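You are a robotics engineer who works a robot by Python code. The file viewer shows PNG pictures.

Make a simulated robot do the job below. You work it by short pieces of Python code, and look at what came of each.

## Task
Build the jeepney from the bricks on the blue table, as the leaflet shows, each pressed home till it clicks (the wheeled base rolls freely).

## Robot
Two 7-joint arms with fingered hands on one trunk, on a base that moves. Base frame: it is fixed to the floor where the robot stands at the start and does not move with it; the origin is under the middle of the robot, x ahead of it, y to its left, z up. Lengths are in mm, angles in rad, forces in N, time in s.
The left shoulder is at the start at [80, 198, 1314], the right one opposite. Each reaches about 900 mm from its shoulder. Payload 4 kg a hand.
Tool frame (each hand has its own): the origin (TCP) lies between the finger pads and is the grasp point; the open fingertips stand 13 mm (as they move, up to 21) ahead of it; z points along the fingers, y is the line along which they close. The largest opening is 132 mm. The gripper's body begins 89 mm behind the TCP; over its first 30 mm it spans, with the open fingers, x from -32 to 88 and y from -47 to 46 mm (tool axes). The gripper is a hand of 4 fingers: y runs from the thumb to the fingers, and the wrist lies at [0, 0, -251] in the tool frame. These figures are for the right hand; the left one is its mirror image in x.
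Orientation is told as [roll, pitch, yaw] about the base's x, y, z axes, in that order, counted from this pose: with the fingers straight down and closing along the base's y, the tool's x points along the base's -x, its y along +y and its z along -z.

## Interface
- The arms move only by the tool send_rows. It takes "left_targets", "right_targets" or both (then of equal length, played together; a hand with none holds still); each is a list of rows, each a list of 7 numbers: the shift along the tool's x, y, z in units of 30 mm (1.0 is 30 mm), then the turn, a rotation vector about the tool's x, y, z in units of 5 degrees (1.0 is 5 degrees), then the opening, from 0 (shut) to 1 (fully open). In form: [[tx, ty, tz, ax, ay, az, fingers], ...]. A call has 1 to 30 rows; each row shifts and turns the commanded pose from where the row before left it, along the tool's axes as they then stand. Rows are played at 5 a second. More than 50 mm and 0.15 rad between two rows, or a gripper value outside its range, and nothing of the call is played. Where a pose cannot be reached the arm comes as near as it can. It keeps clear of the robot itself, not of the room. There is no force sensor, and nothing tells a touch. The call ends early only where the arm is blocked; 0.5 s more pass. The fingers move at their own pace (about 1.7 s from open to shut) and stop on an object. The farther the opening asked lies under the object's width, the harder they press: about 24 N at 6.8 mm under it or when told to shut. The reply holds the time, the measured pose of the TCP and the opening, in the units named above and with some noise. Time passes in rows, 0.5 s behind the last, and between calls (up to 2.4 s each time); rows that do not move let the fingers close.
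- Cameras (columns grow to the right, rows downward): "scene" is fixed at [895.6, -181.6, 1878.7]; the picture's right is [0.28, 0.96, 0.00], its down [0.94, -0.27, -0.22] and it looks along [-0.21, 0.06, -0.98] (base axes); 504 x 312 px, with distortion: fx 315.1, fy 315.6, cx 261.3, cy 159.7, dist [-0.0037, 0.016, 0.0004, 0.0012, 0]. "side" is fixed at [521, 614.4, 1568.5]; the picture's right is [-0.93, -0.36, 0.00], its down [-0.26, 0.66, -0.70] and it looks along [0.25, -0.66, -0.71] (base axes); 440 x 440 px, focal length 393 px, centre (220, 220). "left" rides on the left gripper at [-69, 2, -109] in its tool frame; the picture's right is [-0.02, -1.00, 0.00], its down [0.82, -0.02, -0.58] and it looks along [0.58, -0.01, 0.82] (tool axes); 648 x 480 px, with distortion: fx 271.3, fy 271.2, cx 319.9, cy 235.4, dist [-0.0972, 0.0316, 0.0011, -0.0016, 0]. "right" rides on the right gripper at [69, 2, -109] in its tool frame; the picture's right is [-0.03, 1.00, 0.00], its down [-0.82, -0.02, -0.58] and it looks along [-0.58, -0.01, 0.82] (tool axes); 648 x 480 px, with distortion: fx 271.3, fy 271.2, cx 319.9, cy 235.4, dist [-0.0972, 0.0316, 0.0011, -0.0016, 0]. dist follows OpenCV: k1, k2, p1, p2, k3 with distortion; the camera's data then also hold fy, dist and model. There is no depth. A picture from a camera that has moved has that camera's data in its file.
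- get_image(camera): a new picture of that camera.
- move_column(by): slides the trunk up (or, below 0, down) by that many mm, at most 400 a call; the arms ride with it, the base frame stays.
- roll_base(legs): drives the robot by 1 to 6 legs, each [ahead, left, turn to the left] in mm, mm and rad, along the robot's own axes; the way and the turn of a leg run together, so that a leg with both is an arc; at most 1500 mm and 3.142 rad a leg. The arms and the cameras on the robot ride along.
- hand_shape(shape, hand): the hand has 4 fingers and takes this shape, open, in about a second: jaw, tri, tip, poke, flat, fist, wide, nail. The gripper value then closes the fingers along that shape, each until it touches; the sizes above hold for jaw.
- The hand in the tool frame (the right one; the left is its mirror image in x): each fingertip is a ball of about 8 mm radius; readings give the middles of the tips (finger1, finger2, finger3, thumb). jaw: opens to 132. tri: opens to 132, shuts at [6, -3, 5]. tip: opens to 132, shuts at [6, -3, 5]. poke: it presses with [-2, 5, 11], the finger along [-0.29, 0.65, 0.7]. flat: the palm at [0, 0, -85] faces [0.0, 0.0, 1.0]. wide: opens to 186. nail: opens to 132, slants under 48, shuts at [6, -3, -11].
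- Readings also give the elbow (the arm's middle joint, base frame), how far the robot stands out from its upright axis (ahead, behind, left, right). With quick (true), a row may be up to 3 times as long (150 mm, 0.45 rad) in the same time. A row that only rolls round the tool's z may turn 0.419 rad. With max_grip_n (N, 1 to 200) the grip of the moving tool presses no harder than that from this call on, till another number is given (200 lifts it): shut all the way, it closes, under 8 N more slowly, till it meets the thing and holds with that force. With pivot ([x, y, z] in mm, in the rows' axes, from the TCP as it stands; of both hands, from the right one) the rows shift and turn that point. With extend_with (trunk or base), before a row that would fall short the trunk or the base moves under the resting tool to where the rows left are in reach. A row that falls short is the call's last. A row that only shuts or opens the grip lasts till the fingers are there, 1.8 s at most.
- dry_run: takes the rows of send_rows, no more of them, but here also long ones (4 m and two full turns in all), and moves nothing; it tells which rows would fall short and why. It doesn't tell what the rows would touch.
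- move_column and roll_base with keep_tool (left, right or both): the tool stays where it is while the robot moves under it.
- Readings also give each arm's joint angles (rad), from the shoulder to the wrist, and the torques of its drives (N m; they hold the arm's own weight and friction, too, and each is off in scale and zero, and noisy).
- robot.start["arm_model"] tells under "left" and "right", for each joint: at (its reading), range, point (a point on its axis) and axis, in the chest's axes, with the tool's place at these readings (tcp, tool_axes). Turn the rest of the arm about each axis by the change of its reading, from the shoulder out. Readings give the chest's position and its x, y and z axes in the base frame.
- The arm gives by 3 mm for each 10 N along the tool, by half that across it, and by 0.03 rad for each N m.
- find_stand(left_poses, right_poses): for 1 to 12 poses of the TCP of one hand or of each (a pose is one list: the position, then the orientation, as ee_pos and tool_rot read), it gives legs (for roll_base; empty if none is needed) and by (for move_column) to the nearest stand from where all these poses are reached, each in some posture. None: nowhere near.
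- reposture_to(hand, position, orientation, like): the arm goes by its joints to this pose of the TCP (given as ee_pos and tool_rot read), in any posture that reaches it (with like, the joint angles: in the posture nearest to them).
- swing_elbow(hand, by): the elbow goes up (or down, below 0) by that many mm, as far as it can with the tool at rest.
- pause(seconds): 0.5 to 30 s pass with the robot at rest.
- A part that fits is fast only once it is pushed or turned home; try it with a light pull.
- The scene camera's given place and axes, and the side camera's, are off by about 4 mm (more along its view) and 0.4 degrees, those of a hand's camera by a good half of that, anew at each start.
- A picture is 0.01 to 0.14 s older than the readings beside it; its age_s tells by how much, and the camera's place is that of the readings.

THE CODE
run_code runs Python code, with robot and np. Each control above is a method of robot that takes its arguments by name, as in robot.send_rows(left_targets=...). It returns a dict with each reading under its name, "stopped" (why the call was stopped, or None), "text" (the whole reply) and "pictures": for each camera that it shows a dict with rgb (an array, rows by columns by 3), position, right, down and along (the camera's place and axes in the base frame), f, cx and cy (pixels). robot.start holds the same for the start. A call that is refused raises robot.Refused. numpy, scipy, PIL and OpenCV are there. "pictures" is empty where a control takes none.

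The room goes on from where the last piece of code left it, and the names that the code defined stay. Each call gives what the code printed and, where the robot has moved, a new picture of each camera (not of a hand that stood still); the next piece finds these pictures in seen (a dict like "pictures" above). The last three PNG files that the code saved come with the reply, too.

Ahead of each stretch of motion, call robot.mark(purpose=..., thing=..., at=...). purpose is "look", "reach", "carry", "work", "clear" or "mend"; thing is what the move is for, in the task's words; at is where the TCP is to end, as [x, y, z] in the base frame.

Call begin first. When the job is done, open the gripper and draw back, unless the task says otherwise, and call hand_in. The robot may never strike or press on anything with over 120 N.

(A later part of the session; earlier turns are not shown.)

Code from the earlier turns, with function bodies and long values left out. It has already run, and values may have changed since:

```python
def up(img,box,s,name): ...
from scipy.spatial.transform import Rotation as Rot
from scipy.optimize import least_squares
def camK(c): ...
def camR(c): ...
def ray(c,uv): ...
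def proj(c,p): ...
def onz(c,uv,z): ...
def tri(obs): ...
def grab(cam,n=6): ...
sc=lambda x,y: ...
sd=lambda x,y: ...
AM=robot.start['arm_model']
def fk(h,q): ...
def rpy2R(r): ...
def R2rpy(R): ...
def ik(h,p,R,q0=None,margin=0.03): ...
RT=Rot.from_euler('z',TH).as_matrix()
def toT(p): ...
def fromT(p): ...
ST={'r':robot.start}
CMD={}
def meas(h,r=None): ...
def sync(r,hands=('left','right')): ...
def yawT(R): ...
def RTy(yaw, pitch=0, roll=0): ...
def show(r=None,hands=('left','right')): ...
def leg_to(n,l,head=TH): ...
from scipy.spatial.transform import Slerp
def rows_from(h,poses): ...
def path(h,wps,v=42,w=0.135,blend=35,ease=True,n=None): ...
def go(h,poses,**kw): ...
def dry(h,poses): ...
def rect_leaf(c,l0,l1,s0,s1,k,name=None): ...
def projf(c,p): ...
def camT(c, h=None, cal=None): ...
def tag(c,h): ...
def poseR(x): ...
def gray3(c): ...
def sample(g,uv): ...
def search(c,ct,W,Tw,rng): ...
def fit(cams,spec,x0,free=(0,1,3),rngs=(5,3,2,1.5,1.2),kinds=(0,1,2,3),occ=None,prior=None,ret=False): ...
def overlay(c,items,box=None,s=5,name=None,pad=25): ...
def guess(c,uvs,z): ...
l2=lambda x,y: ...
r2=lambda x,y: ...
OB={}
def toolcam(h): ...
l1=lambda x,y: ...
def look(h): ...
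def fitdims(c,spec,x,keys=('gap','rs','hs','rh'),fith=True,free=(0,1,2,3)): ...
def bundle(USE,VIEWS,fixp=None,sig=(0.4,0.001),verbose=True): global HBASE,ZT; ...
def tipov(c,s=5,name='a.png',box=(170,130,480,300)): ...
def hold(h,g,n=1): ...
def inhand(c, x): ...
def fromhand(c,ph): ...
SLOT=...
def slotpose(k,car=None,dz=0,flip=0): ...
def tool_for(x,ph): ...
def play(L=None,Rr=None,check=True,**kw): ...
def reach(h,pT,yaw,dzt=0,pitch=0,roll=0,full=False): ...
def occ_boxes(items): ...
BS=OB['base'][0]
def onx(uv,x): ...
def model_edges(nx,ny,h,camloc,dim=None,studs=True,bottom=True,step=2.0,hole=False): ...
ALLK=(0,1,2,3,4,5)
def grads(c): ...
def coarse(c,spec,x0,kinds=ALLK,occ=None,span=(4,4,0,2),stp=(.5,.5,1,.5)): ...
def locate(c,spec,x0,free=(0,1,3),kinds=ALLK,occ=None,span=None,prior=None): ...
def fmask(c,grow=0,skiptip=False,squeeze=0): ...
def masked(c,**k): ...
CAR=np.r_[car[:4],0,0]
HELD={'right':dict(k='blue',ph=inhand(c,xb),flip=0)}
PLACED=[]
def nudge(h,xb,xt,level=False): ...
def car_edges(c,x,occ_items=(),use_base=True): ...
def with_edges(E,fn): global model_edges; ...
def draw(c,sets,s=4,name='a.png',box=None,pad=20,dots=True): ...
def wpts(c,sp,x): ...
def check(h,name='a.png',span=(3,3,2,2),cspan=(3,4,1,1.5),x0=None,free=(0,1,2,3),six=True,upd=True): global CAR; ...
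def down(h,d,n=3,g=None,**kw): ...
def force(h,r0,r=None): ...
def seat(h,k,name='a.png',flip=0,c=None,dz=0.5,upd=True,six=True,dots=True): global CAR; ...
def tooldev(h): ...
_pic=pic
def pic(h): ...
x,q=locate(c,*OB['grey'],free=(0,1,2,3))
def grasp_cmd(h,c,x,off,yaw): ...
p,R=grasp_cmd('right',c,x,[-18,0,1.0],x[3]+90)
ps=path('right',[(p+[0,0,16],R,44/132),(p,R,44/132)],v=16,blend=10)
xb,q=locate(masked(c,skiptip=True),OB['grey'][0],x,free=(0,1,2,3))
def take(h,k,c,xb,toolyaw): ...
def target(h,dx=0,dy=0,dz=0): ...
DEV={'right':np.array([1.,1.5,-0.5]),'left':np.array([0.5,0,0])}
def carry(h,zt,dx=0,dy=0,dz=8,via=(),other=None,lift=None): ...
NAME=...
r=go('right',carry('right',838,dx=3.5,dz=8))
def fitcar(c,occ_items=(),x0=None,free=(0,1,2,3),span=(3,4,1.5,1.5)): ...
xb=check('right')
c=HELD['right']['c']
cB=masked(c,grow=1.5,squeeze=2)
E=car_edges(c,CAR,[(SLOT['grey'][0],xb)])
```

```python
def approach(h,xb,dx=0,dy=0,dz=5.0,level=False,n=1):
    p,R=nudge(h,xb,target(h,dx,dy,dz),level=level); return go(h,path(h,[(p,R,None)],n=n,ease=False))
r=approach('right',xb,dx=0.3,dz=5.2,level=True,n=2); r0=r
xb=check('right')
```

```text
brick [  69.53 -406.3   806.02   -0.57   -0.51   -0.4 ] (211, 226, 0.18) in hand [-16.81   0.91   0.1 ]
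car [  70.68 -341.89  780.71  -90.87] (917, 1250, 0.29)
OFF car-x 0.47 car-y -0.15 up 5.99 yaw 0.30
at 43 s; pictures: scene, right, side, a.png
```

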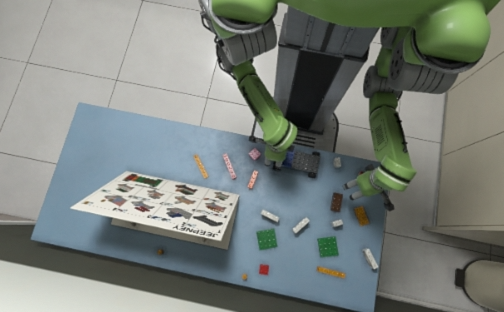

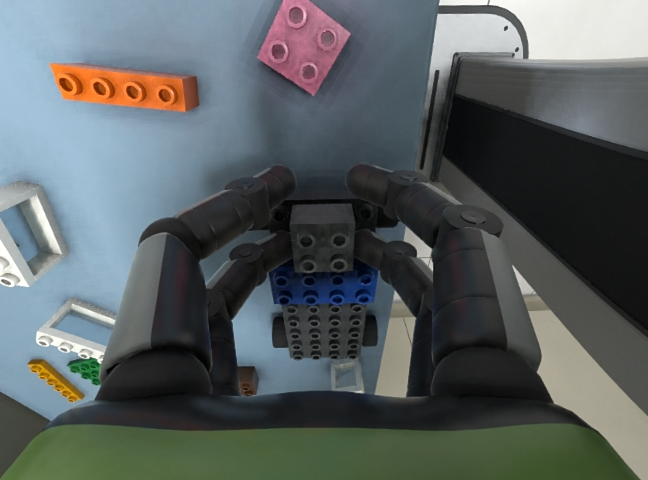

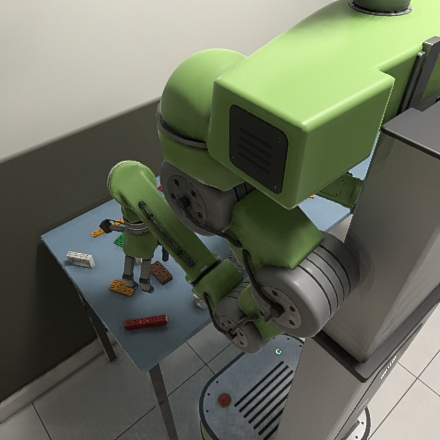

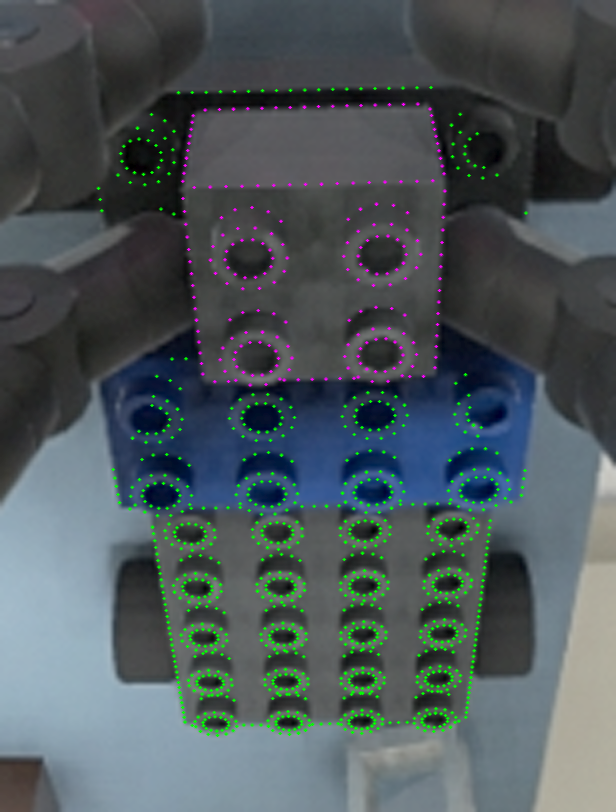

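```python
def press(h,xb,over,dx=0,dy=0,**kw):
    p,R=nudge(h,xb,target(h,dx,dy,0)); p0=CMD[h][0]; g=CMD[h][2]; up_=p0[2]-p[2]
    robot.mark(purpose='work',thing=NAME[HELD[h]['k']],at=p.tolist())
    zs=[max(up_-1,4.6),3,1]+list(-np.linspace(0,over,int(np.ceil(over/4))+1)[1:])
    return go(h,[(p+[0,0,z],R,g) for z in zs],**kw)
r=press('right',xb,10); show(hands=['right']); print('F',force('right',r0),r['right_fingertips'])
xb=check('right',span=(3,3,4,2))
```

```text
t 44.8 stopped None
right T [  71.2 -420.1  798.7] rpyT [ 0.29 -0.46 88.92] w 23.8 dev [1.2 3.5 8.7] [ 0.96 -0.37 -0.01] q [-0.654, -1.03, 1.042, 1.854, 2.257, 2.379, -0.223]
F 21.5 [[18.3, 19.1, 5.0], [-18.2, 20.7, 5.6], [-17.3, -20.3, 5.6], [18.4, -19.3, 4.9]]
brick [  69.91 -403.34  801.06   -0.94   -0.41   -0.17] (221, 226, 0.21) in hand [-17.36   1.53  -1.59]
car [  70.96 -339.01  780.66  -90.91] (906, 1216, 0.3)
OFF car-x 0.37 car-y 0.02 up 1.10 yaw -0.03
at 45 s; pictures: scene, right, side, a.png
```

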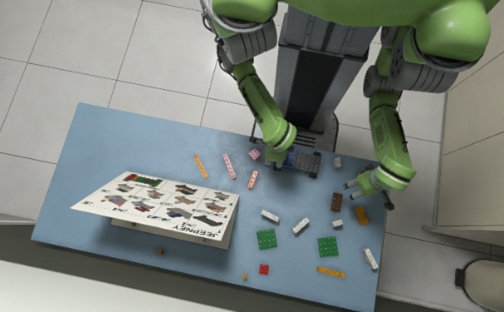

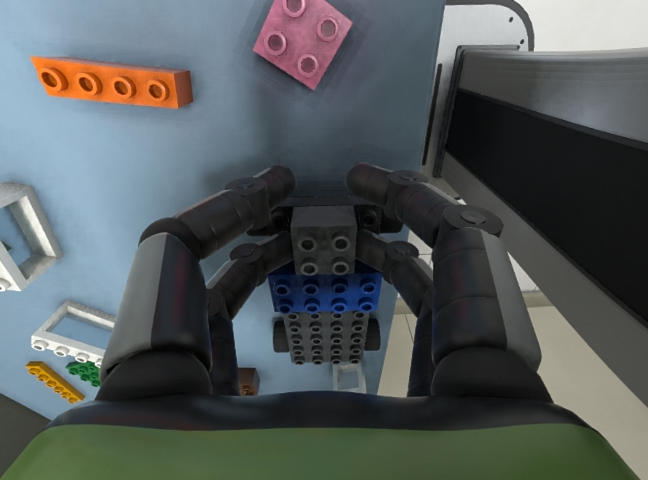

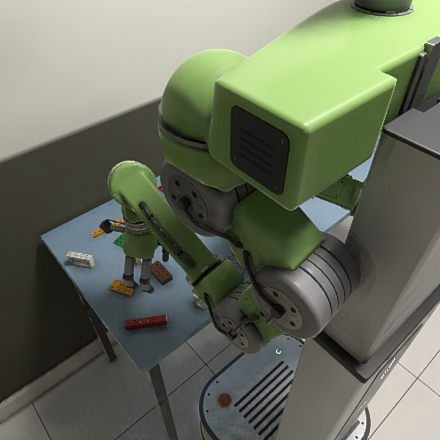

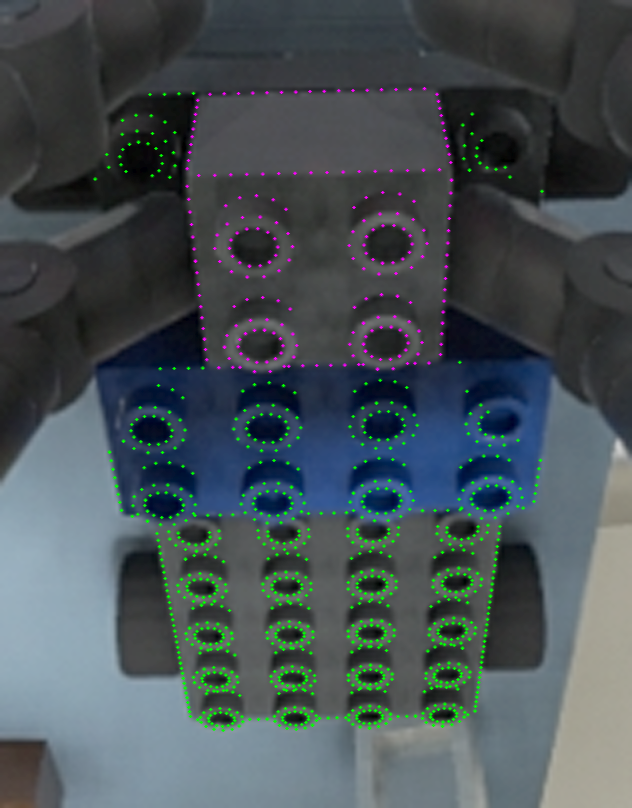

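```python
def centred(h):
    H=HELD[h]; c=H['c']; xt=slotpose(H['k'],flip=H['flip']); xb=H['xb']
    v=xb[:3]-camT(c)['position']; v/=np.linalg.norm(v); d=xb[:3]-xt[:3]
    t=-(d[:2]@v[:2])/(v[:2]@v[:2]); print('up if centred %.2f'%(d[2]+t*v[2]))
centred('right')
r=down('right',5,n=2); show(hands=['right']); print('F',force('right',r0),r['right_fingertips'])
xb=check('right',span=(3,3,4,2)); centred('right')
```

```text
up if centred 0.64
t 45.8 stopped None
right T [  71.3 -418.9  799.1] rpyT [ 0.34 -1.09 89.04] w 23.7 dev [ 1.3  4.7 14.1] [ 1.59 -0.32  0.1 ] q [-0.646, -1.025, 1.03, 1.862, 2.274, 2.367, -0.22]
F 30.4 [[18.3, 19.1, 5.0], [-18.2, 20.7, 5.6], [-18.3, -20.1, 4.3], [18.4, -19.3, 4.9]]
brick [  69.96 -401.21  801.15   -0.98    0.34   -0.17] (220, 226, 0.21) in hand [-17.32   1.6   -1.68]
car [  70.98 -336.63  780.98  -90.95] (914, 1214, 0.29)
OFF car-x 0.61 car-y 0.06 up 0.89 yaw -0.03
up if centred 0.15
at 46 s; pictures: scene, side, a.png
```

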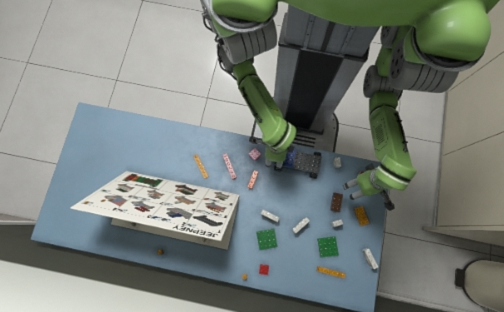

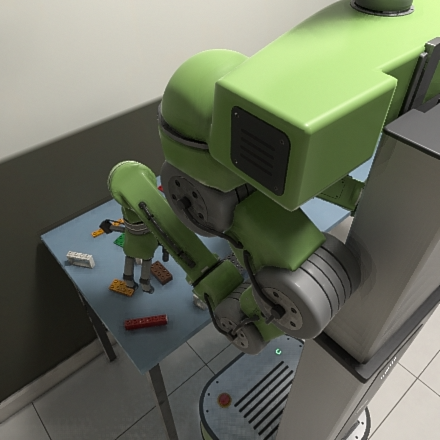

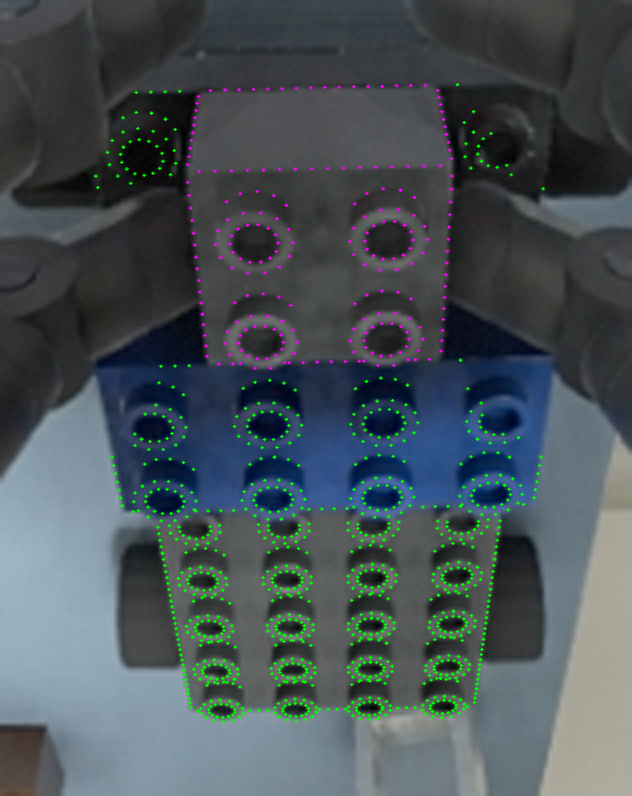

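```python
def release(h,unload,w,rise=26):
    p,R,g=CMD[h]; k=HELD[h]['k']
    robot.mark(purpose='clear',thing=NAME[k],at=(p+[0,0,unload+rise]).tolist())
    ps=([(p+[0,0,unload*.55],R,g)] if unload>8 else [])+[(p+[0,0,unload],R,g),(p+[0,0,unload],R,w/132),(p+[0,0,unload+rise*.35],R,w/132),(p+[0,0,unload+rise],R,w/132)]
    if k not in PLACED: PLACED.append(k)
    return ps
def then(h,ps,wps,**kw):
    old=list(CMD[h]); CMD[h]=list(ps[-1])
    try: return ps+path(h,wps,**kw)
    finally: CMD[h]=old
ps=release('right',13,42); r=go('right',ps)
c=seat('right','grey',name='b.png'); c=seat('right','blue',name=None)
xa=OB['redA'][1]
robot.mark(purpose='reach',thing='red 1x6 brick',at=fromT([xa[0],xa[1],771]).tolist())
r=go('right',path('right',[(CMD['right'][0]+RT@[8,-20,8],None,None),(fromT([xa[0]-4,xa[1],815]),RTy(xa[3]),34/132),(fromT([xa[0]-1,xa[1],798]),None,None)],blend=25)); show(hands=['right'])
c=look('right'); x,q=locate(c,*OB['redA'],free=(0,1,2,3)); print(x,q,c['tcp']); draw(c,[wpts(c,OB['redA'][0],x)],s=5,pad=40)
```

```text
car [  71.11 -342.93  780.72  -90.29] (962, 1290, 0.28) | grey OFF car-x 0.59 car-y 0.01 up 0.99 yaw -0.08 tilt 0.33 0.96 (214, 230, 0.24) | up if centred 0.01 (212, 229, 0.27)
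car [  71.11 -343.12  780.88  -90.29] (968, 1135, 0.27) | blue OFF car-x -0.24 car-y 0.00 up -0.19 yaw 0.08 tilt 0.58 -0.01 (201, 400, 0.24) | up if centred 0.07 (199, 399, 0.25)
STOPPED clock: 50.9
left_ee_pos: [857.1, 164.4, 866.4]
left_tool_rot: [-0.006, -0.001, 0.098]
left_gripper_width: 72.1
left_shape: jaw
left_fingertips: [[-17.5, 43.3, 5.3], [18.3, 44.1, 4.8], [17.6, -44.0, 5.0], [-18.2, -43.7, 5.3]]
left_joint angles: [0.098, -1.072, 1.302, 1.803, 1.948, 2.756, -2.276]
left_joint torques: [0.48, -0.53, 10.92, 8.74, 0.02, -0.05, -0.09]
left_elbow: [591.5, 275.6, 1014.4]
right_ee_pos: [652.1, -212.3, 817.1]
right_tool_rot: [0.0, 0.004, 0.25]
right_gripper_width: 35.2
right_shape: tri
right_fingertips: [[18.3, 25.8, 5.4], [-18.0, 25.8, 4.5], [-17.3, -26.1, 5.3], [19.1, -26.1, 5.6]]
right_joint angles: [0.065, -1.0, 1.11, 1.813, 2.157, 2.498, -0.218]
right_joint torques: [0.18, 1.72, 8.76, 6.99, 0.15, 0.05, -0.02]
right_elbow: [398.6, -55.5, 994.7]
right joints allow a turn about the tool's z of: [3.491, -2.793]
trunk travel left (down, up): [-659.0, 181.0]
robot x, y, heading: [495.3, 109.7, -0.492]
stands out: [378.0, 275.0, 293.0, 282.0]
chest position: [496.4, 111.1, 1249.9]
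chest axes: [[0.8814, -0.4724, 0.0001], [0.4724, 0.8814, -0.0001], [0.0, 0.0001, 1.0]]
stopped in row 9 (right hand): the arm was blocked (arm near the robot's body); the commanded pose is now the measured one
t 50.9 stopped stopped in row 9 (right hand): the arm was blocked (arm near the robot's body); the commanded pose is now the measured one
right T [ 127.8 -556.3  817.1] rpyT [-0.    0.23 42.28] w 35.2 dev [0. 0. 0.] [0. 0. 0.] q [0.065, -1.0, 1.11, 1.813, 2.157, 2.498, -0.218]
[ 138.29 -574.31  767.68   34.41    0.      0.  ] (306, 384, 0.2) [ 126.89 -555.83  816.78]
at 51 s; pictures: scene, right, side, b.png, a.png
```

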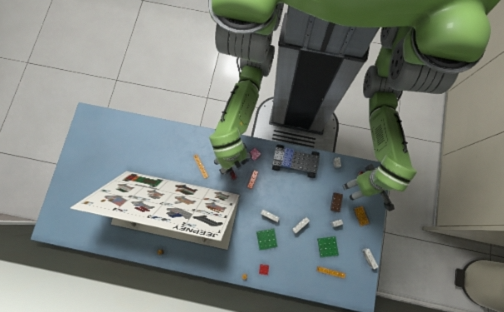

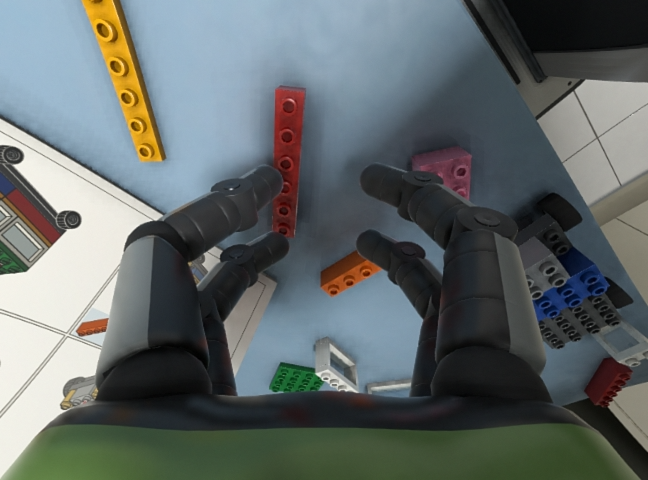

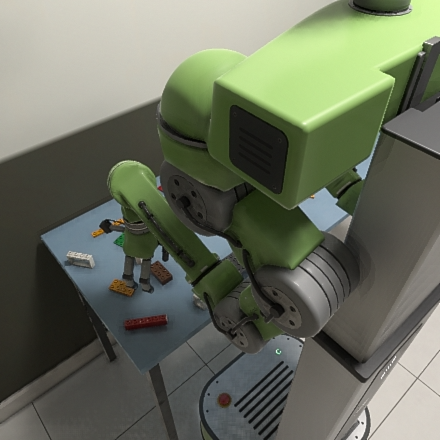

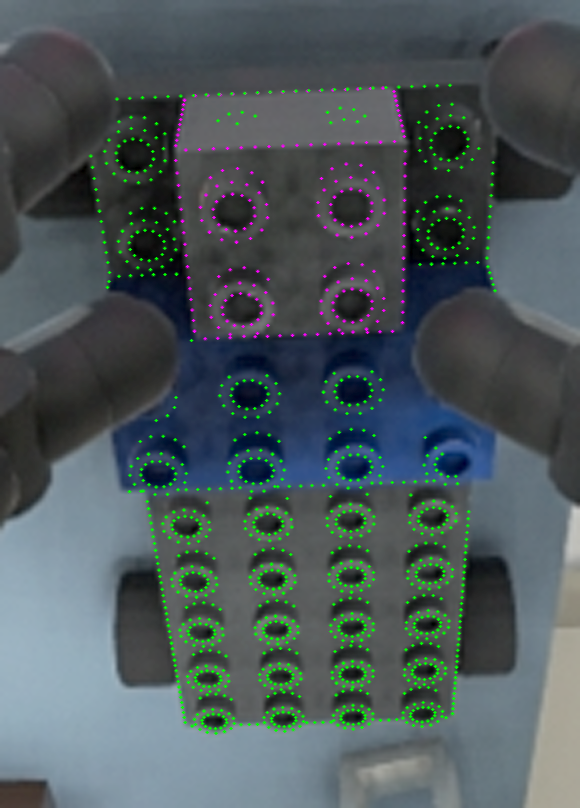

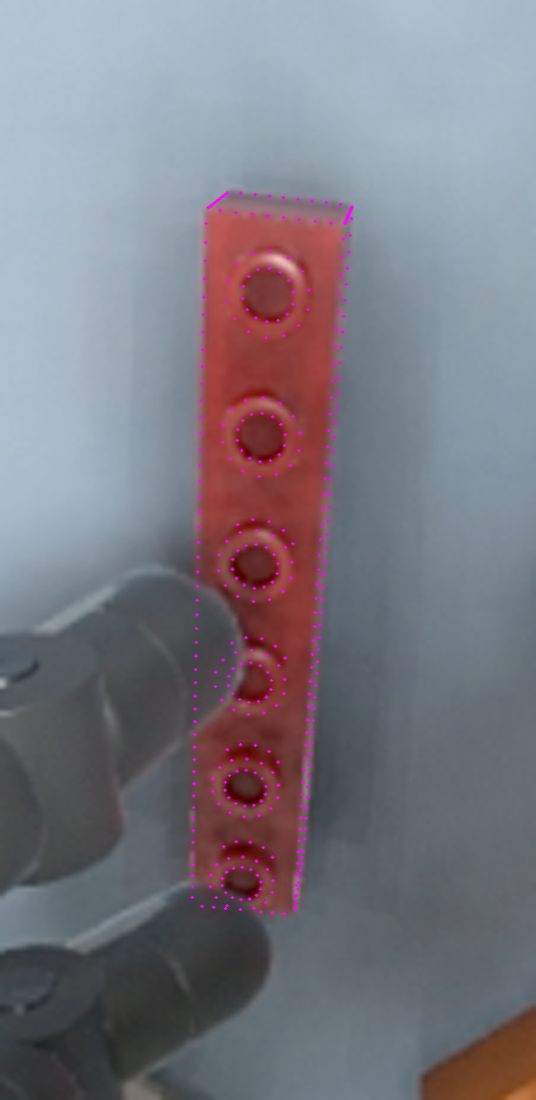

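```python
OB['redA'][1]=x; CMD['right'][2]=34/132
def P6(pT,yaw,pitch=0,roll=0): return [*map(float,fromT(pT)),*map(float,R2rpy(RTy(yaw,pitch,roll)))]
print(robot.find_stand(right_poses=[P6([138,-574,770],34.4),P6([138,-574,830],34.4),P6([157,-679,760],40)])['text'])
print(robot.find_stand(left_poses=[P6([91,-71,770],59),P6([91,-71,830],59)])['text'])
print(robot.find_stand(left_poses=[P6([91,-71,770],59),P6([91,-71,830],59),P6([55,-190,790],0),P6([425,-158,760],88),P6([46,-300,890],90)],right_poses=[P6([138,-574,770],34.4),P6([138,-574,830],34.4),P6([157,-679,760],40),P6([70,-380,920],0)])['text'])
print(reach('right',[138,-574,770],34.4,full=True))
# arm posture family for the red grasp
def chestpose(r=None):
    r=r or ST['r']; return np.array(r['chest position']),np.array(r['chest axes']).T
def ikw(h,pT,R,q0=None,j3=None,chest=None):
    cp,cR=chest or chestpose(); p=cR.T@(fromT(pT)-cp); Rr=cR.T@R
    m=AM[h]; rg=np.array(m['range']); lo=rg[:,0]+.02; hi=rg[:,1]-.02
    q0=np.clip(np.array(ST['r'][h+'_joint angles'] if q0 is None else q0),lo+1e-3,hi-1e-3)
    def f(q):
        a,B,_,_=fk(h,q); return np.r_[a-p,200*Rot.from_matrix(B@Rr.T).as_rotvec(),0.3*(q-q0),0 if j3 is None else 20*(q[2]-j3)]
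    s=least_squares(f,q0,bounds=(lo,hi),max_nfev=80); return s.x,np.linalg.norm(s.fun[:6]),fk(h,s.x)[2]
for h,pT,yw in (('right',[138,-574,770],34),('left',[91,-71,770],59),('left',[91,-71,830],59)):
    for j3 in (1.1,0.7,0.3,0):
        q,e,pts=ikw(h,pT,RTy(yw),j3=j3); print(h,q,round(e,1),pts[2].round(),pts[3].round())
for h in ('left','right'): print(fk(h,ST['r'][h+'_joint angles'])[2][2:4].round())
```

```text
legs: []
by: 100.0
legs: [[-75.0, 0.0, 0.0]]
by: 0.0
legs: [[75.0, 0.0, 0.0], [0.0, 0.0, -0.262]]
by: 100.0
every row is in reach
right [ 0.14 -0.98  1.1   1.65  2.35  2.22  0.04] 0.0 [ -59. -178.  -94.] [  -3. -186. -256.]
right [ 0.14 -0.72  0.7   1.92  2.19  2.45 -0.12] 0.0 [ -30. -182. -127.] [   3. -187. -295.]
right [ 0.14 -0.47  0.3   2.17  2.04  2.65 -0.27] 0.0 [   3. -187. -149.] [  10. -188. -321.]
right [ 0.14 -0.31  0.    2.33  1.95  2.75 -0.36] 0.0 [  29. -190. -160.] [  13. -188. -331.]
left [ 0.42 -1.12  1.1   1.75  2.4   2.15 -1.7 ] 0.0 [-59. 136. -73.] [ -30.  149. -242.]
left [ 0.42 -0.84  0.7   2.01  2.25  2.38 -1.85] 0.0 [ -36.  147. -111.] [ -25.  151. -283.]
left [ 0.42 -0.59  0.3   2.25  2.11  2.56 -1.99] 0.0 [  -7.  159. -139.] [ -20.  154. -310.]
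left [ 0.42 -0.42  0.    2.42  2.04  2.65 -2.06] 0.0 [  16.  170. -153.] [ -17.  155. -321.]
left [ 0.42 -1.08  1.1   1.92  2.13  2.53 -1.96] 0.0 [-57. 138. -79.] [ -21.  153. -246.]
left [ 0.42 -0.85  0.8   2.11  1.86  2.84 -2.23] 0.9 [ -36.  146. -111.] [ -12.  157. -280.]
left [ 0.42 -0.81  0.72  2.17  1.86  2.84 -2.23] 4.1 [ -32.  148. -115.] [ -14.  156. -286.]
left [ 0.42 -0.78  0.65  2.21  1.86  2.84 -2.23] 6.9 [ -29.  150. -120.] [ -16.  156. -291.]
[[ -68.  183.  -80.]
 [   5.  190. -235.]]
[[ -62. -188.  -91.]
 [  -8. -192. -254.]]
at 51 s; pictures: scene, side
```

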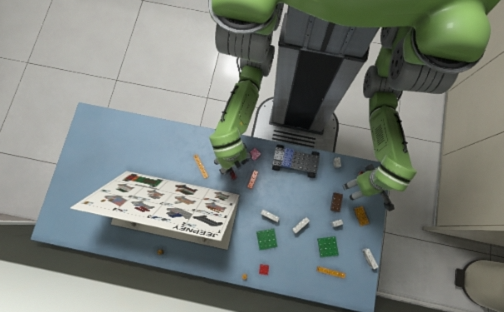

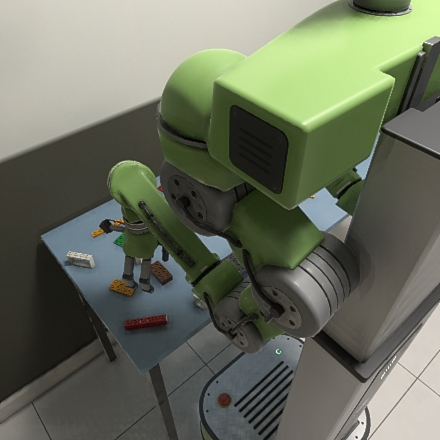

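```python
xa=OB['redA'][1]
robot.mark(purpose='reach',thing='red 1x6 brick',at=fromT([xa[0],xa[1],771]).tolist())
r=robot.roll_base(legs=[[-75,0,0]],keep_tool='both'); sync(r); show(); print(toT(r['robot x, y, heading'][:2]+[0]),r['chest position'])
c=look('right'); x,q=locate(c,*OB['redA'],free=(0,1,2,3)); print(x,q,c['tcp'])
p,R=grasp_cmd('right',c,x,[0,0,2.0],x[3]); print(toT(p),yawT(R))
r=go('right',path('right',[(p+[0,0,26],R,32/132),(p,R,32/132)],v=20,blend=12)); show(hands=['right'])
c=look('right'); x,q=locate(c,*OB['redA'],free=(0,1,2,3)); print(x,q,inhand(c,x)[0],yawT(RT@c['Rt']))
```

```text
t 53.4 stopped None
left T [ 135.7 -127.7  867.4] rpyT [-0.23 -0.06 33.58] w 72.1 dev [0. 0. 0.] [0. 0. 0.] q [0.072, -0.803, 1.382, 1.463, 1.927, 2.779, -2.271]
right T [ 129.8 -556.8  816.9] rpyT [ 0.11  0.29 42.34] w 35.2 dev [0. 0. 0.] [0. 0. 0.] q [0.049, -0.738, 1.169, 1.518, 2.112, 2.555, -0.25]
[-234.43 -344.53    0.  ] [432.4, 145.7, 1249.9]
[ 139.36 -575.02  767.91   34.35    0.      0.  ] (340, 384, 0.26) [ 130.73 -556.7   816.71]
[ 138.45 -575.14  770.1 ] [ 0.05  0.04 34.38]
t 55.4 stopped None
right T [ 138.1 -573.8  769.5] rpyT [ 0.11  0.17 34.55] w 32.0 dev [-0.4  1.3 -0.6] [-0.02  0.15  0.17] q [0.11, -0.613, 0.949, 1.534, 2.239, 2.391, -0.047]
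[ 139.64 -574.69  767.47   34.32    0.      0.  ] (311, 329, 0.26) [-1.19 -1.34  2.11] [ 0.15  0.26 34.44]
at 55 s; pictures: scene, right, side
```

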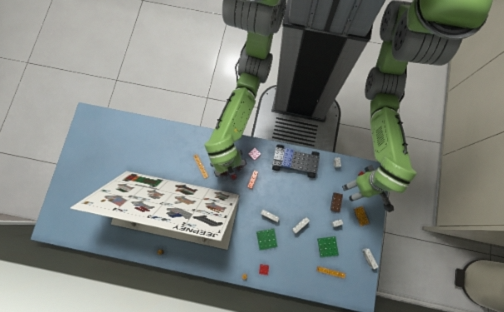

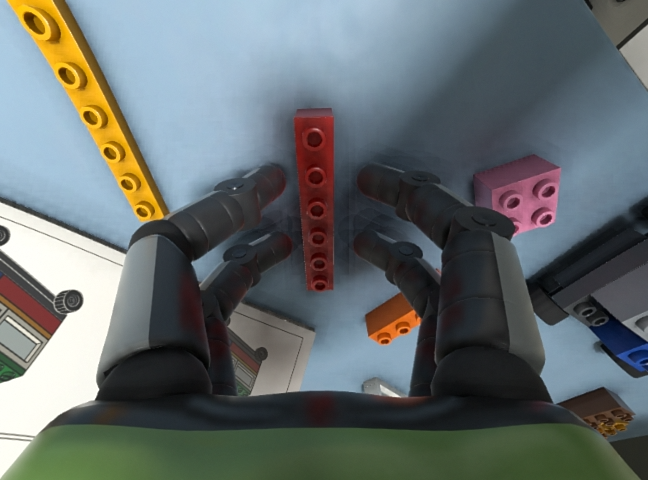

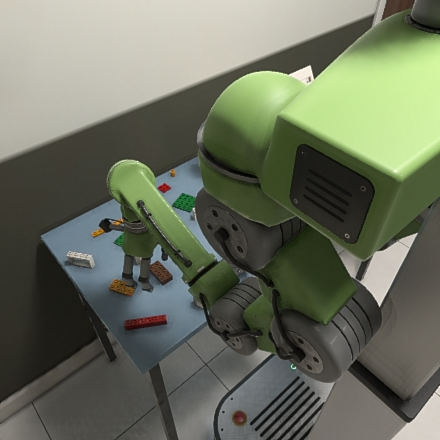

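```python
def grip(h,k,x,w,toolyaw,name=None,**kw):
    sp=SLOT[k][0]
    r=go(h,hold(h,w/132),**kw); print('w',r[h+'_gripper_width'],r[h+'_fingertips'])
    c=pic(h); cH=masked(c,skiptip=True)
    xb,q=locate(cH,sp,x,free=(0,1,2,3) if sp[0] else (0,1,2),span=(3,3,2,3 if sp[0] else 0))
    x6,q6=fit([cH],sp,xb,free=range(6) if sp[0] else (0,1,2,4,5),kinds=ALLK,rngs=(1.25,1,1),prior={4:.1,5:.1})
    print(xb,q,x6,q6,'in hand',inhand(c,x6)[0]); take(h,k,c,xb,toolyaw)
    if name: draw(cH,[wpts(c,sp,x6)],s=5,pad=40,name=name)
    return xb
xb=grip('right','redF',x,0,90)
psR=carry('right',840,dx=-3.5,dz=8)
xq=OB['redB'][1]
psL=path('left',[(fromT([xq[0]+2,xq[1]-2,835]),RTy(xq[3]+180),34/132),(fromT([xq[0],xq[1],800]),None,None)],blend=25)
r=play(psL,psR); show()
xb=check('right')
```

```text
w 9.3 [[18.4, 14.2, 5.8], [-17.4, 12.6, 6.3], [-18.3, -14.7, 5.5], [19.5, -12.7, 5.4]]
[ 138.54 -572.86  767.34   32.3     0.      0.  ] (315, 329, 0.25) [ 138.52 -572.88  767.4    32.29   -0.03    0.16] (316, 329, 0.25) in hand [-1.15  0.64  2.5 ]
flip (np.float64(1.876801465353708), 180)
Traceback (most recent call last):
  File "code45", line 15, in <module>
    r=play(psL,psR); show()
  File "code19", line 11, in play
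    if 'fall short' in d: raise RuntimeError(d)
                          ^^^^^^^^^^^^^^^^^^^^^
RuntimeError: left hand would fall short: row 2, 3, 4 (row 2: the arm would meet the robot's body; short by 16.0 mm and 0.087 rad; another posture of the arm reaches the last pose; with extend_with the robot looks for a place from which the rows are in reach)
left fingertips at the last pose, as now bent (base frame): [[842.0, 280.0, 794.0], [811.0, 261.0, 794.0], [856.0, 186.0, 794.0], [887.0, 204.0, 794.0]]
right fingertips at the last pose, as now bent (base frame): [[718.0, 11.0, 805.0], [735.0, 43.0, 805.0], [760.0, 31.0, 806.0], [742.0, -2.0, 805.0]]
at 57 s; pictures: scene, right, side
```

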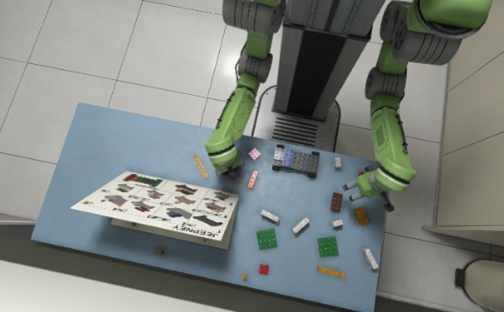

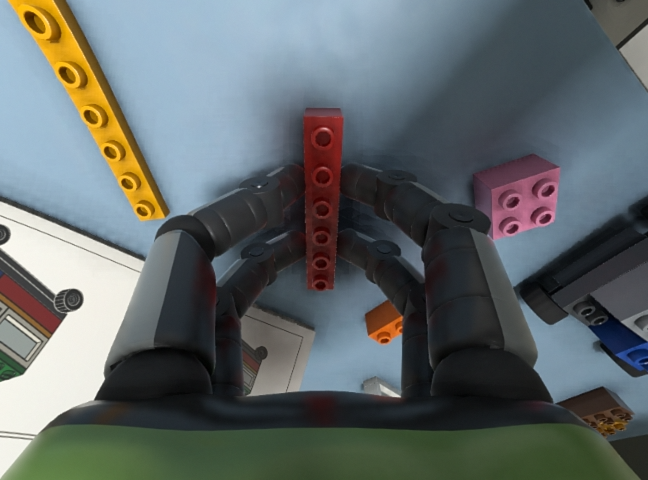

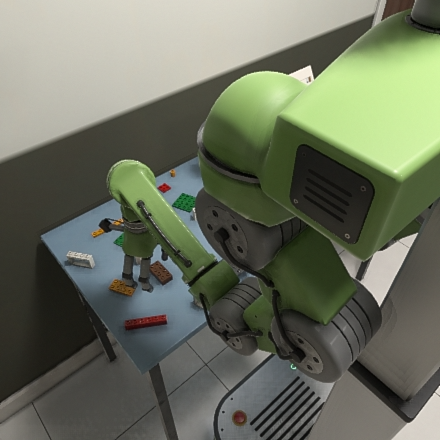

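```python
for nm,wps in (('slow',[(fromT([xq[0],xq[1],802]),RTy(xq[3]+180),34/132)]),('low',[(fromT([130,-115,822]),RTy(42),50/132),(fromT([xq[0],xq[1],802]),RTy(xq[3]+180),34/132)])):
    psL=path('left',wps,n=len(psR),blend=25); t=dry('left',psL); print(nm,t.split('\n')[0])
    if 'every' in t: break
else: psL=None
r=play(psL,psR); show()
xb=check('right')
```

```text
slow left hand would fall short: row 4, 5, 6, 7, 8, 9, 10, 11 (row 4: the arm would meet the robot's body; short by 9.0 mm and 0.035 rad; another posture of the arm reaches the last pose; with extend_with the robot looks for a place from which the rows are in reach)
low every row is in reach
t 60.0 stopped None
left T [ 92.5 -71.7 800.3] rpyT [ 0.11 -0.11 58.96] w 34.3 dev [ 1.   0.3 -1.7] [ 0.16  0.04 -0.03] q [0.295, -0.695, 0.904, 1.768, 2.07, 2.606, -1.904]
right T [  96.  -309.   811.1] rpyT [ 0.34  0.17 91.9 ] w 9.3 dev [ 1.   1.4 -0. ] [0.16 0.27 0.02] q [-0.752, -0.527, 1.159, 1.29, 2.161, 2.496, -0.267]
brick [  92.84 -308.63  810.63   89.42   -0.33   -0.3 ] (308, 329, 0.23) in hand [-0.8   0.97  1.06]
car [  69.49 -344.68  781.03  -90.14] (545, 1307, 0.26)
OFF car-x -4.11 car-y -0.64 up 10.32 yaw -0.44
at 60 s; pictures: scene, right, left, side, a.png
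```

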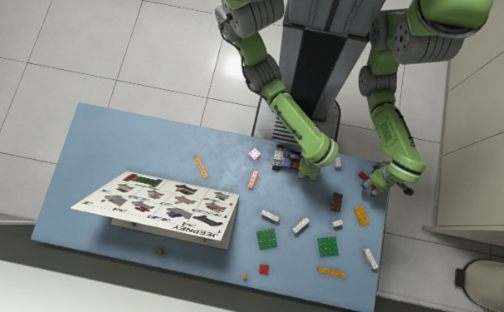

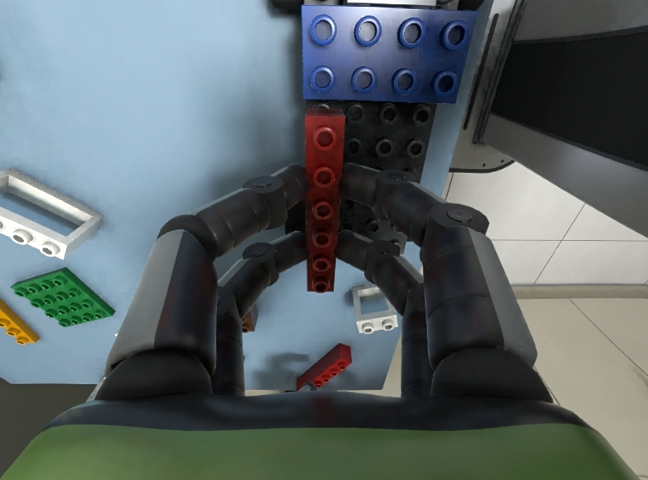

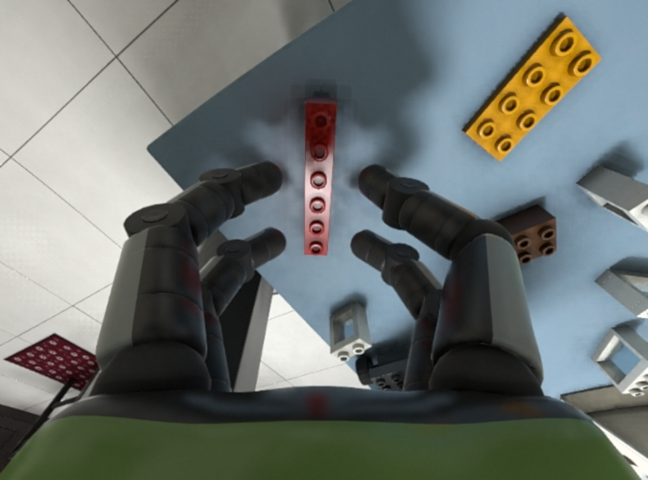

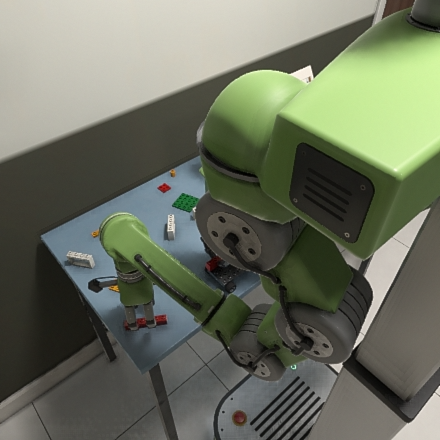

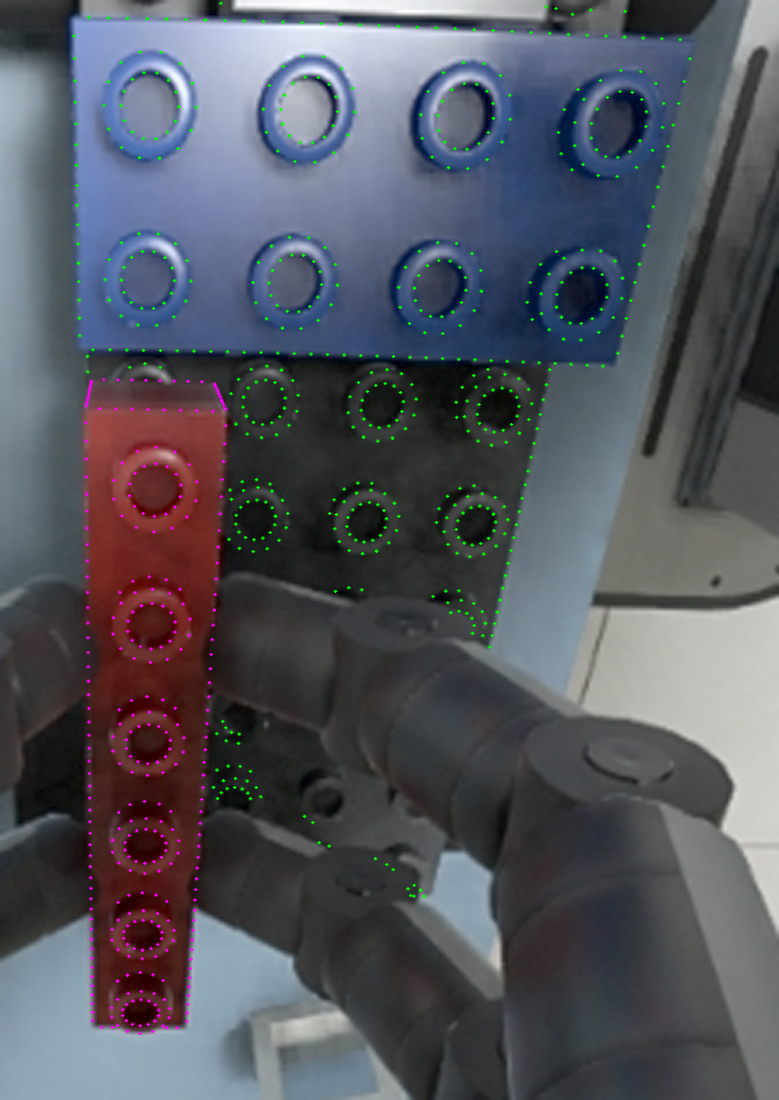

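```python
robot.mark(purpose='carry',thing='red 1x6 brick',at=fromT([94,-313,806]).tolist())
r=approach('right',xb,dx=-0.4,dz=5.4,n=2); r0=r
xb=check('right')
```

```text
brick [  93.63 -310.65  805.13   89.77    0.18   -0.71] (310, 329, 0.2) in hand [-1.06  0.99  1.47]
car [  69.99 -343.7   780.67  -90.26] (546, 1321, 0.28)
OFF car-x -1.17 car-y -0.44 up 5.17 yaw 0.03
at 61 s; pictures: scene, right, side, a.png
```

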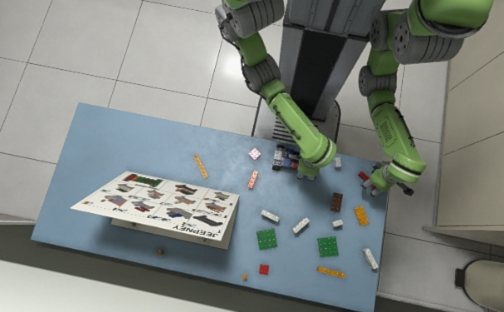

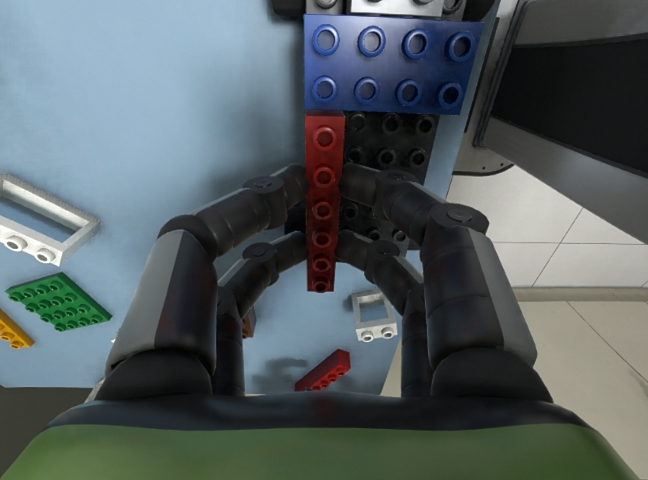

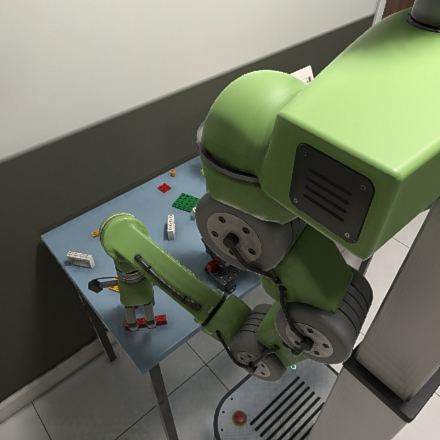

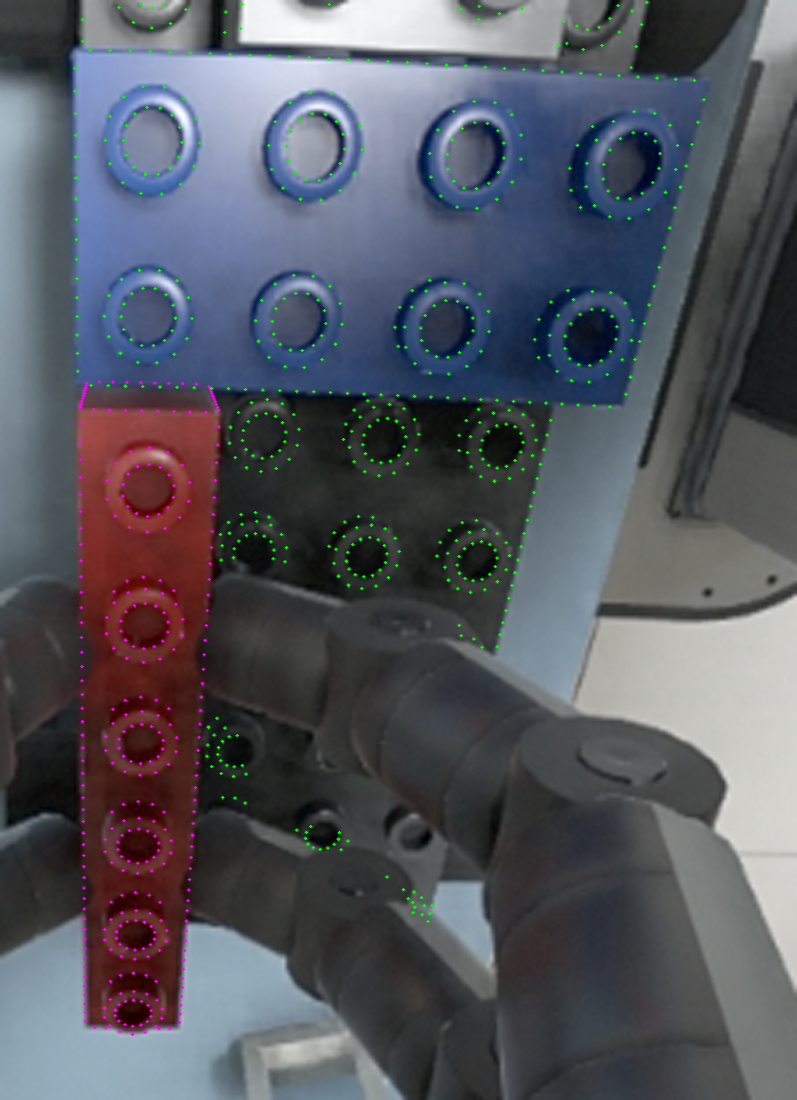

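```python
def offs(h):
    H=HELD[h]; xt=slotpose(H['k'],flip=H['flip']); return poseR(CAR).T@(H['xb'][:3]-xt[:3])
r=press('right',xb,0,dx=0.0); print('F',force('right',r0))
xb=check('right',name=None); o=offs('right')
if abs(o[0])<0.8 and abs(o[1])<0.5 and o[2]<4.1:
    r=down('right',17,n=4); print('F',force('right',r0),r['right_fingertips']); xb=check('right',span=(3,3,4,2)); centred('right')
```

```text
F 5.4
brick [  94.84 -313.73  803.84   89.48    0.45    0.13] (296, 329, 0.22) in hand [-0.77  1.05  0.79]
car [  70.69 -345.12  780.68  -90.54] (548, 1313, 0.26)
OFF car-x 0.37 car-y -0.10 up 3.90 yaw 0.03
F 29.6 [[18.1, 13.5, 5.2], [-18.2, 11.4, 4.1], [-17.9, -13.4, 4.0], [18.0, -11.0, 5.2]]
brick [  95.13 -310.16  800.56   89.55    0.79    0.06] (300, 329, 0.24) in hand [-0.99  1.1  -0.43]
car [  70.96 -341.94  781.15  -90.5 ] (531, 1316, 0.26)
OFF car-x 0.03 car-y -0.04 up 0.18 yaw 0.05
up if centred 0.13
at 63 s; pictures: scene, right, side, a.png
```

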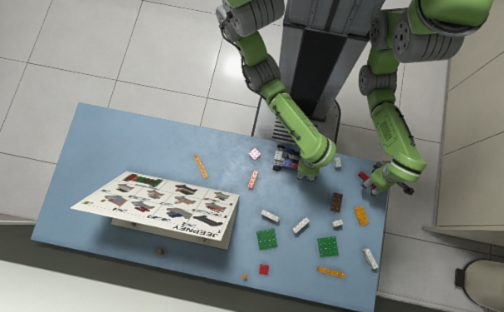

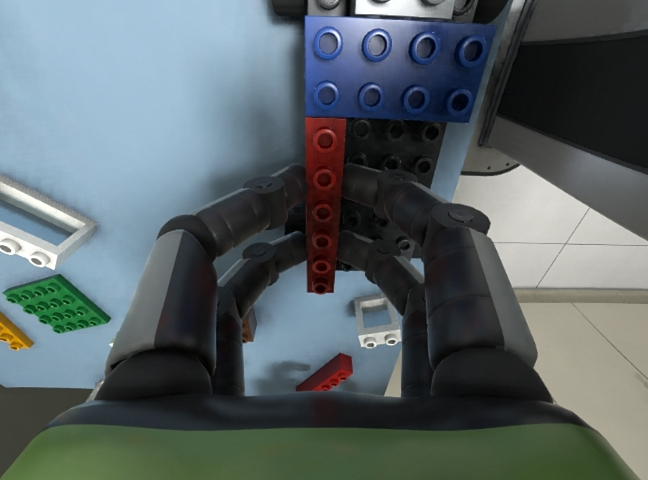

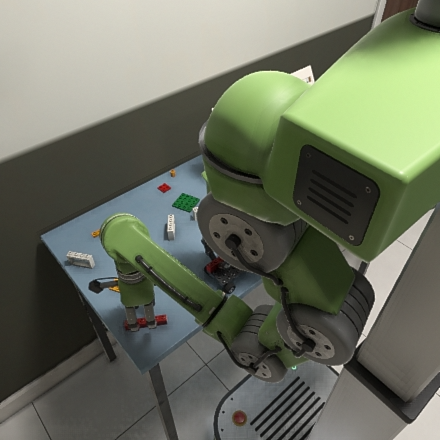

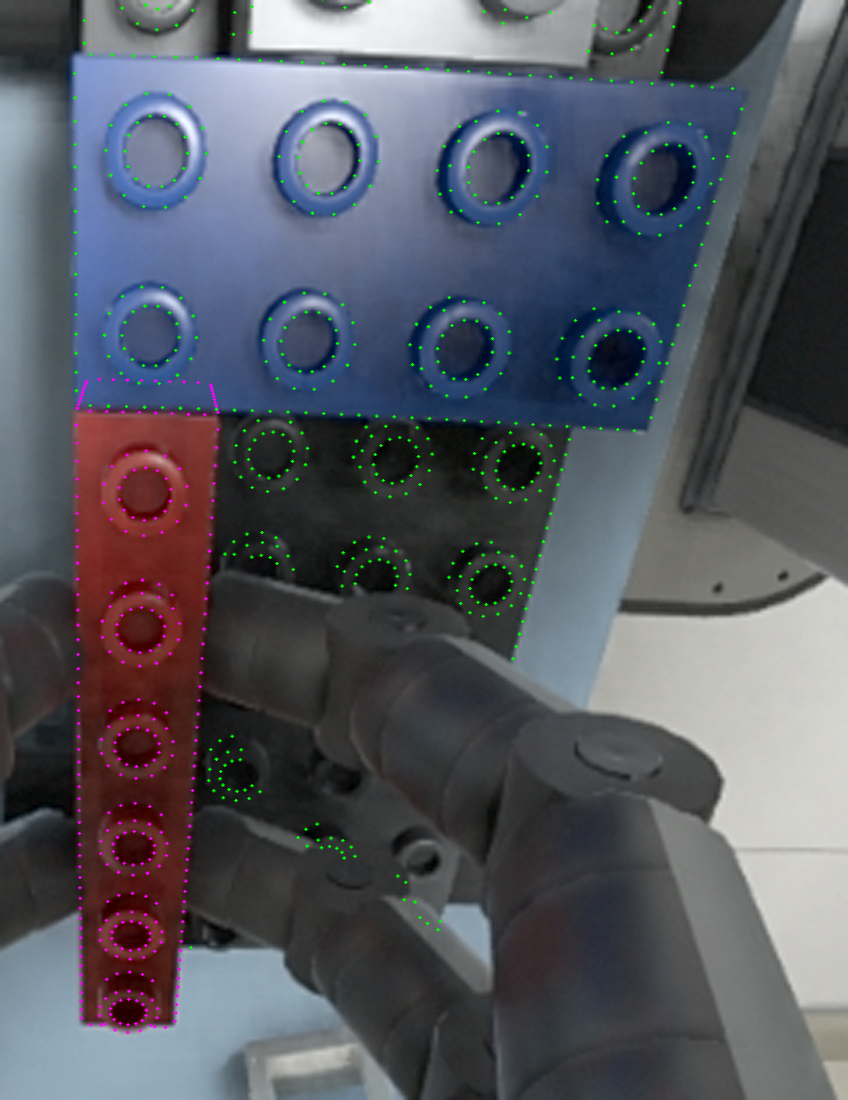

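```python
c=look('left'); x,q=locate(c,*OB['redB'],free=(0,1,2,3)); print(x,q,c['tcp'])
p,R=grasp_cmd('left',c,x,[0,0,2.0],x[3]+180); print(toT(p),yawT(R))
psL=path('left',[(p,R,32/132)],v=12)
psR=release('right',16,28)
r=play(psL,psR); show()
c=seat('right','redF',name='b.png')
c=look('left'); x,q=locate(c,OB['redB'][0],x,free=(0,1,2,3)); print(x,q,inhand(c,x)[0],yawT(RT@c['Rt'])); tipov(c,box=(200,90,450,310),s=4)
```

```text
[  90.53  -71.81  768.38 -121.64    0.      0.  ] (292, 331, 0.28) [ 89.57 -71.32 802.41]
[ 92.47 -72.52 769.97] [ 0.04  0.16 58.56]
t 65.0 stopped None
left T [ 94.1 -70.  769.1] rpyT [-0.06  0.34 58.61] w 32.3 dev [ 1.7  2.5 -0.9] [-0.21  0.01  0.05] q [0.302, -0.627, 0.756, 1.78, 2.185, 2.47, -1.806]
right T [  96.7 -314.2  827. ] rpyT [ 0.23  0.11 92.36] w 28.5 dev [ 0.7  1.  -0. ] [0.22 0.16 0.07] q [-0.735, -0.56, 1.229, 1.281, 2.112, 2.557, -0.34]
car [  71.62 -344.66  780.12  -90.09] (724, 1316, 0.24) | redF OFF car-x 0.14 car-y -0.04 up 0.39 yaw -0.02 tilt -1.65 -0.23 (287, 329, 0.23) | up if centred 0.12 (280, 329, 0.24)
[  90.76  -71.97  766.4  -121.59    0.      0.  ] (307, 329, 0.32) [1.28 1.12 1.89] [-0.06  0.31 58.45]
at 65 s; pictures: scene, right, left, side, b.png, a.png
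```

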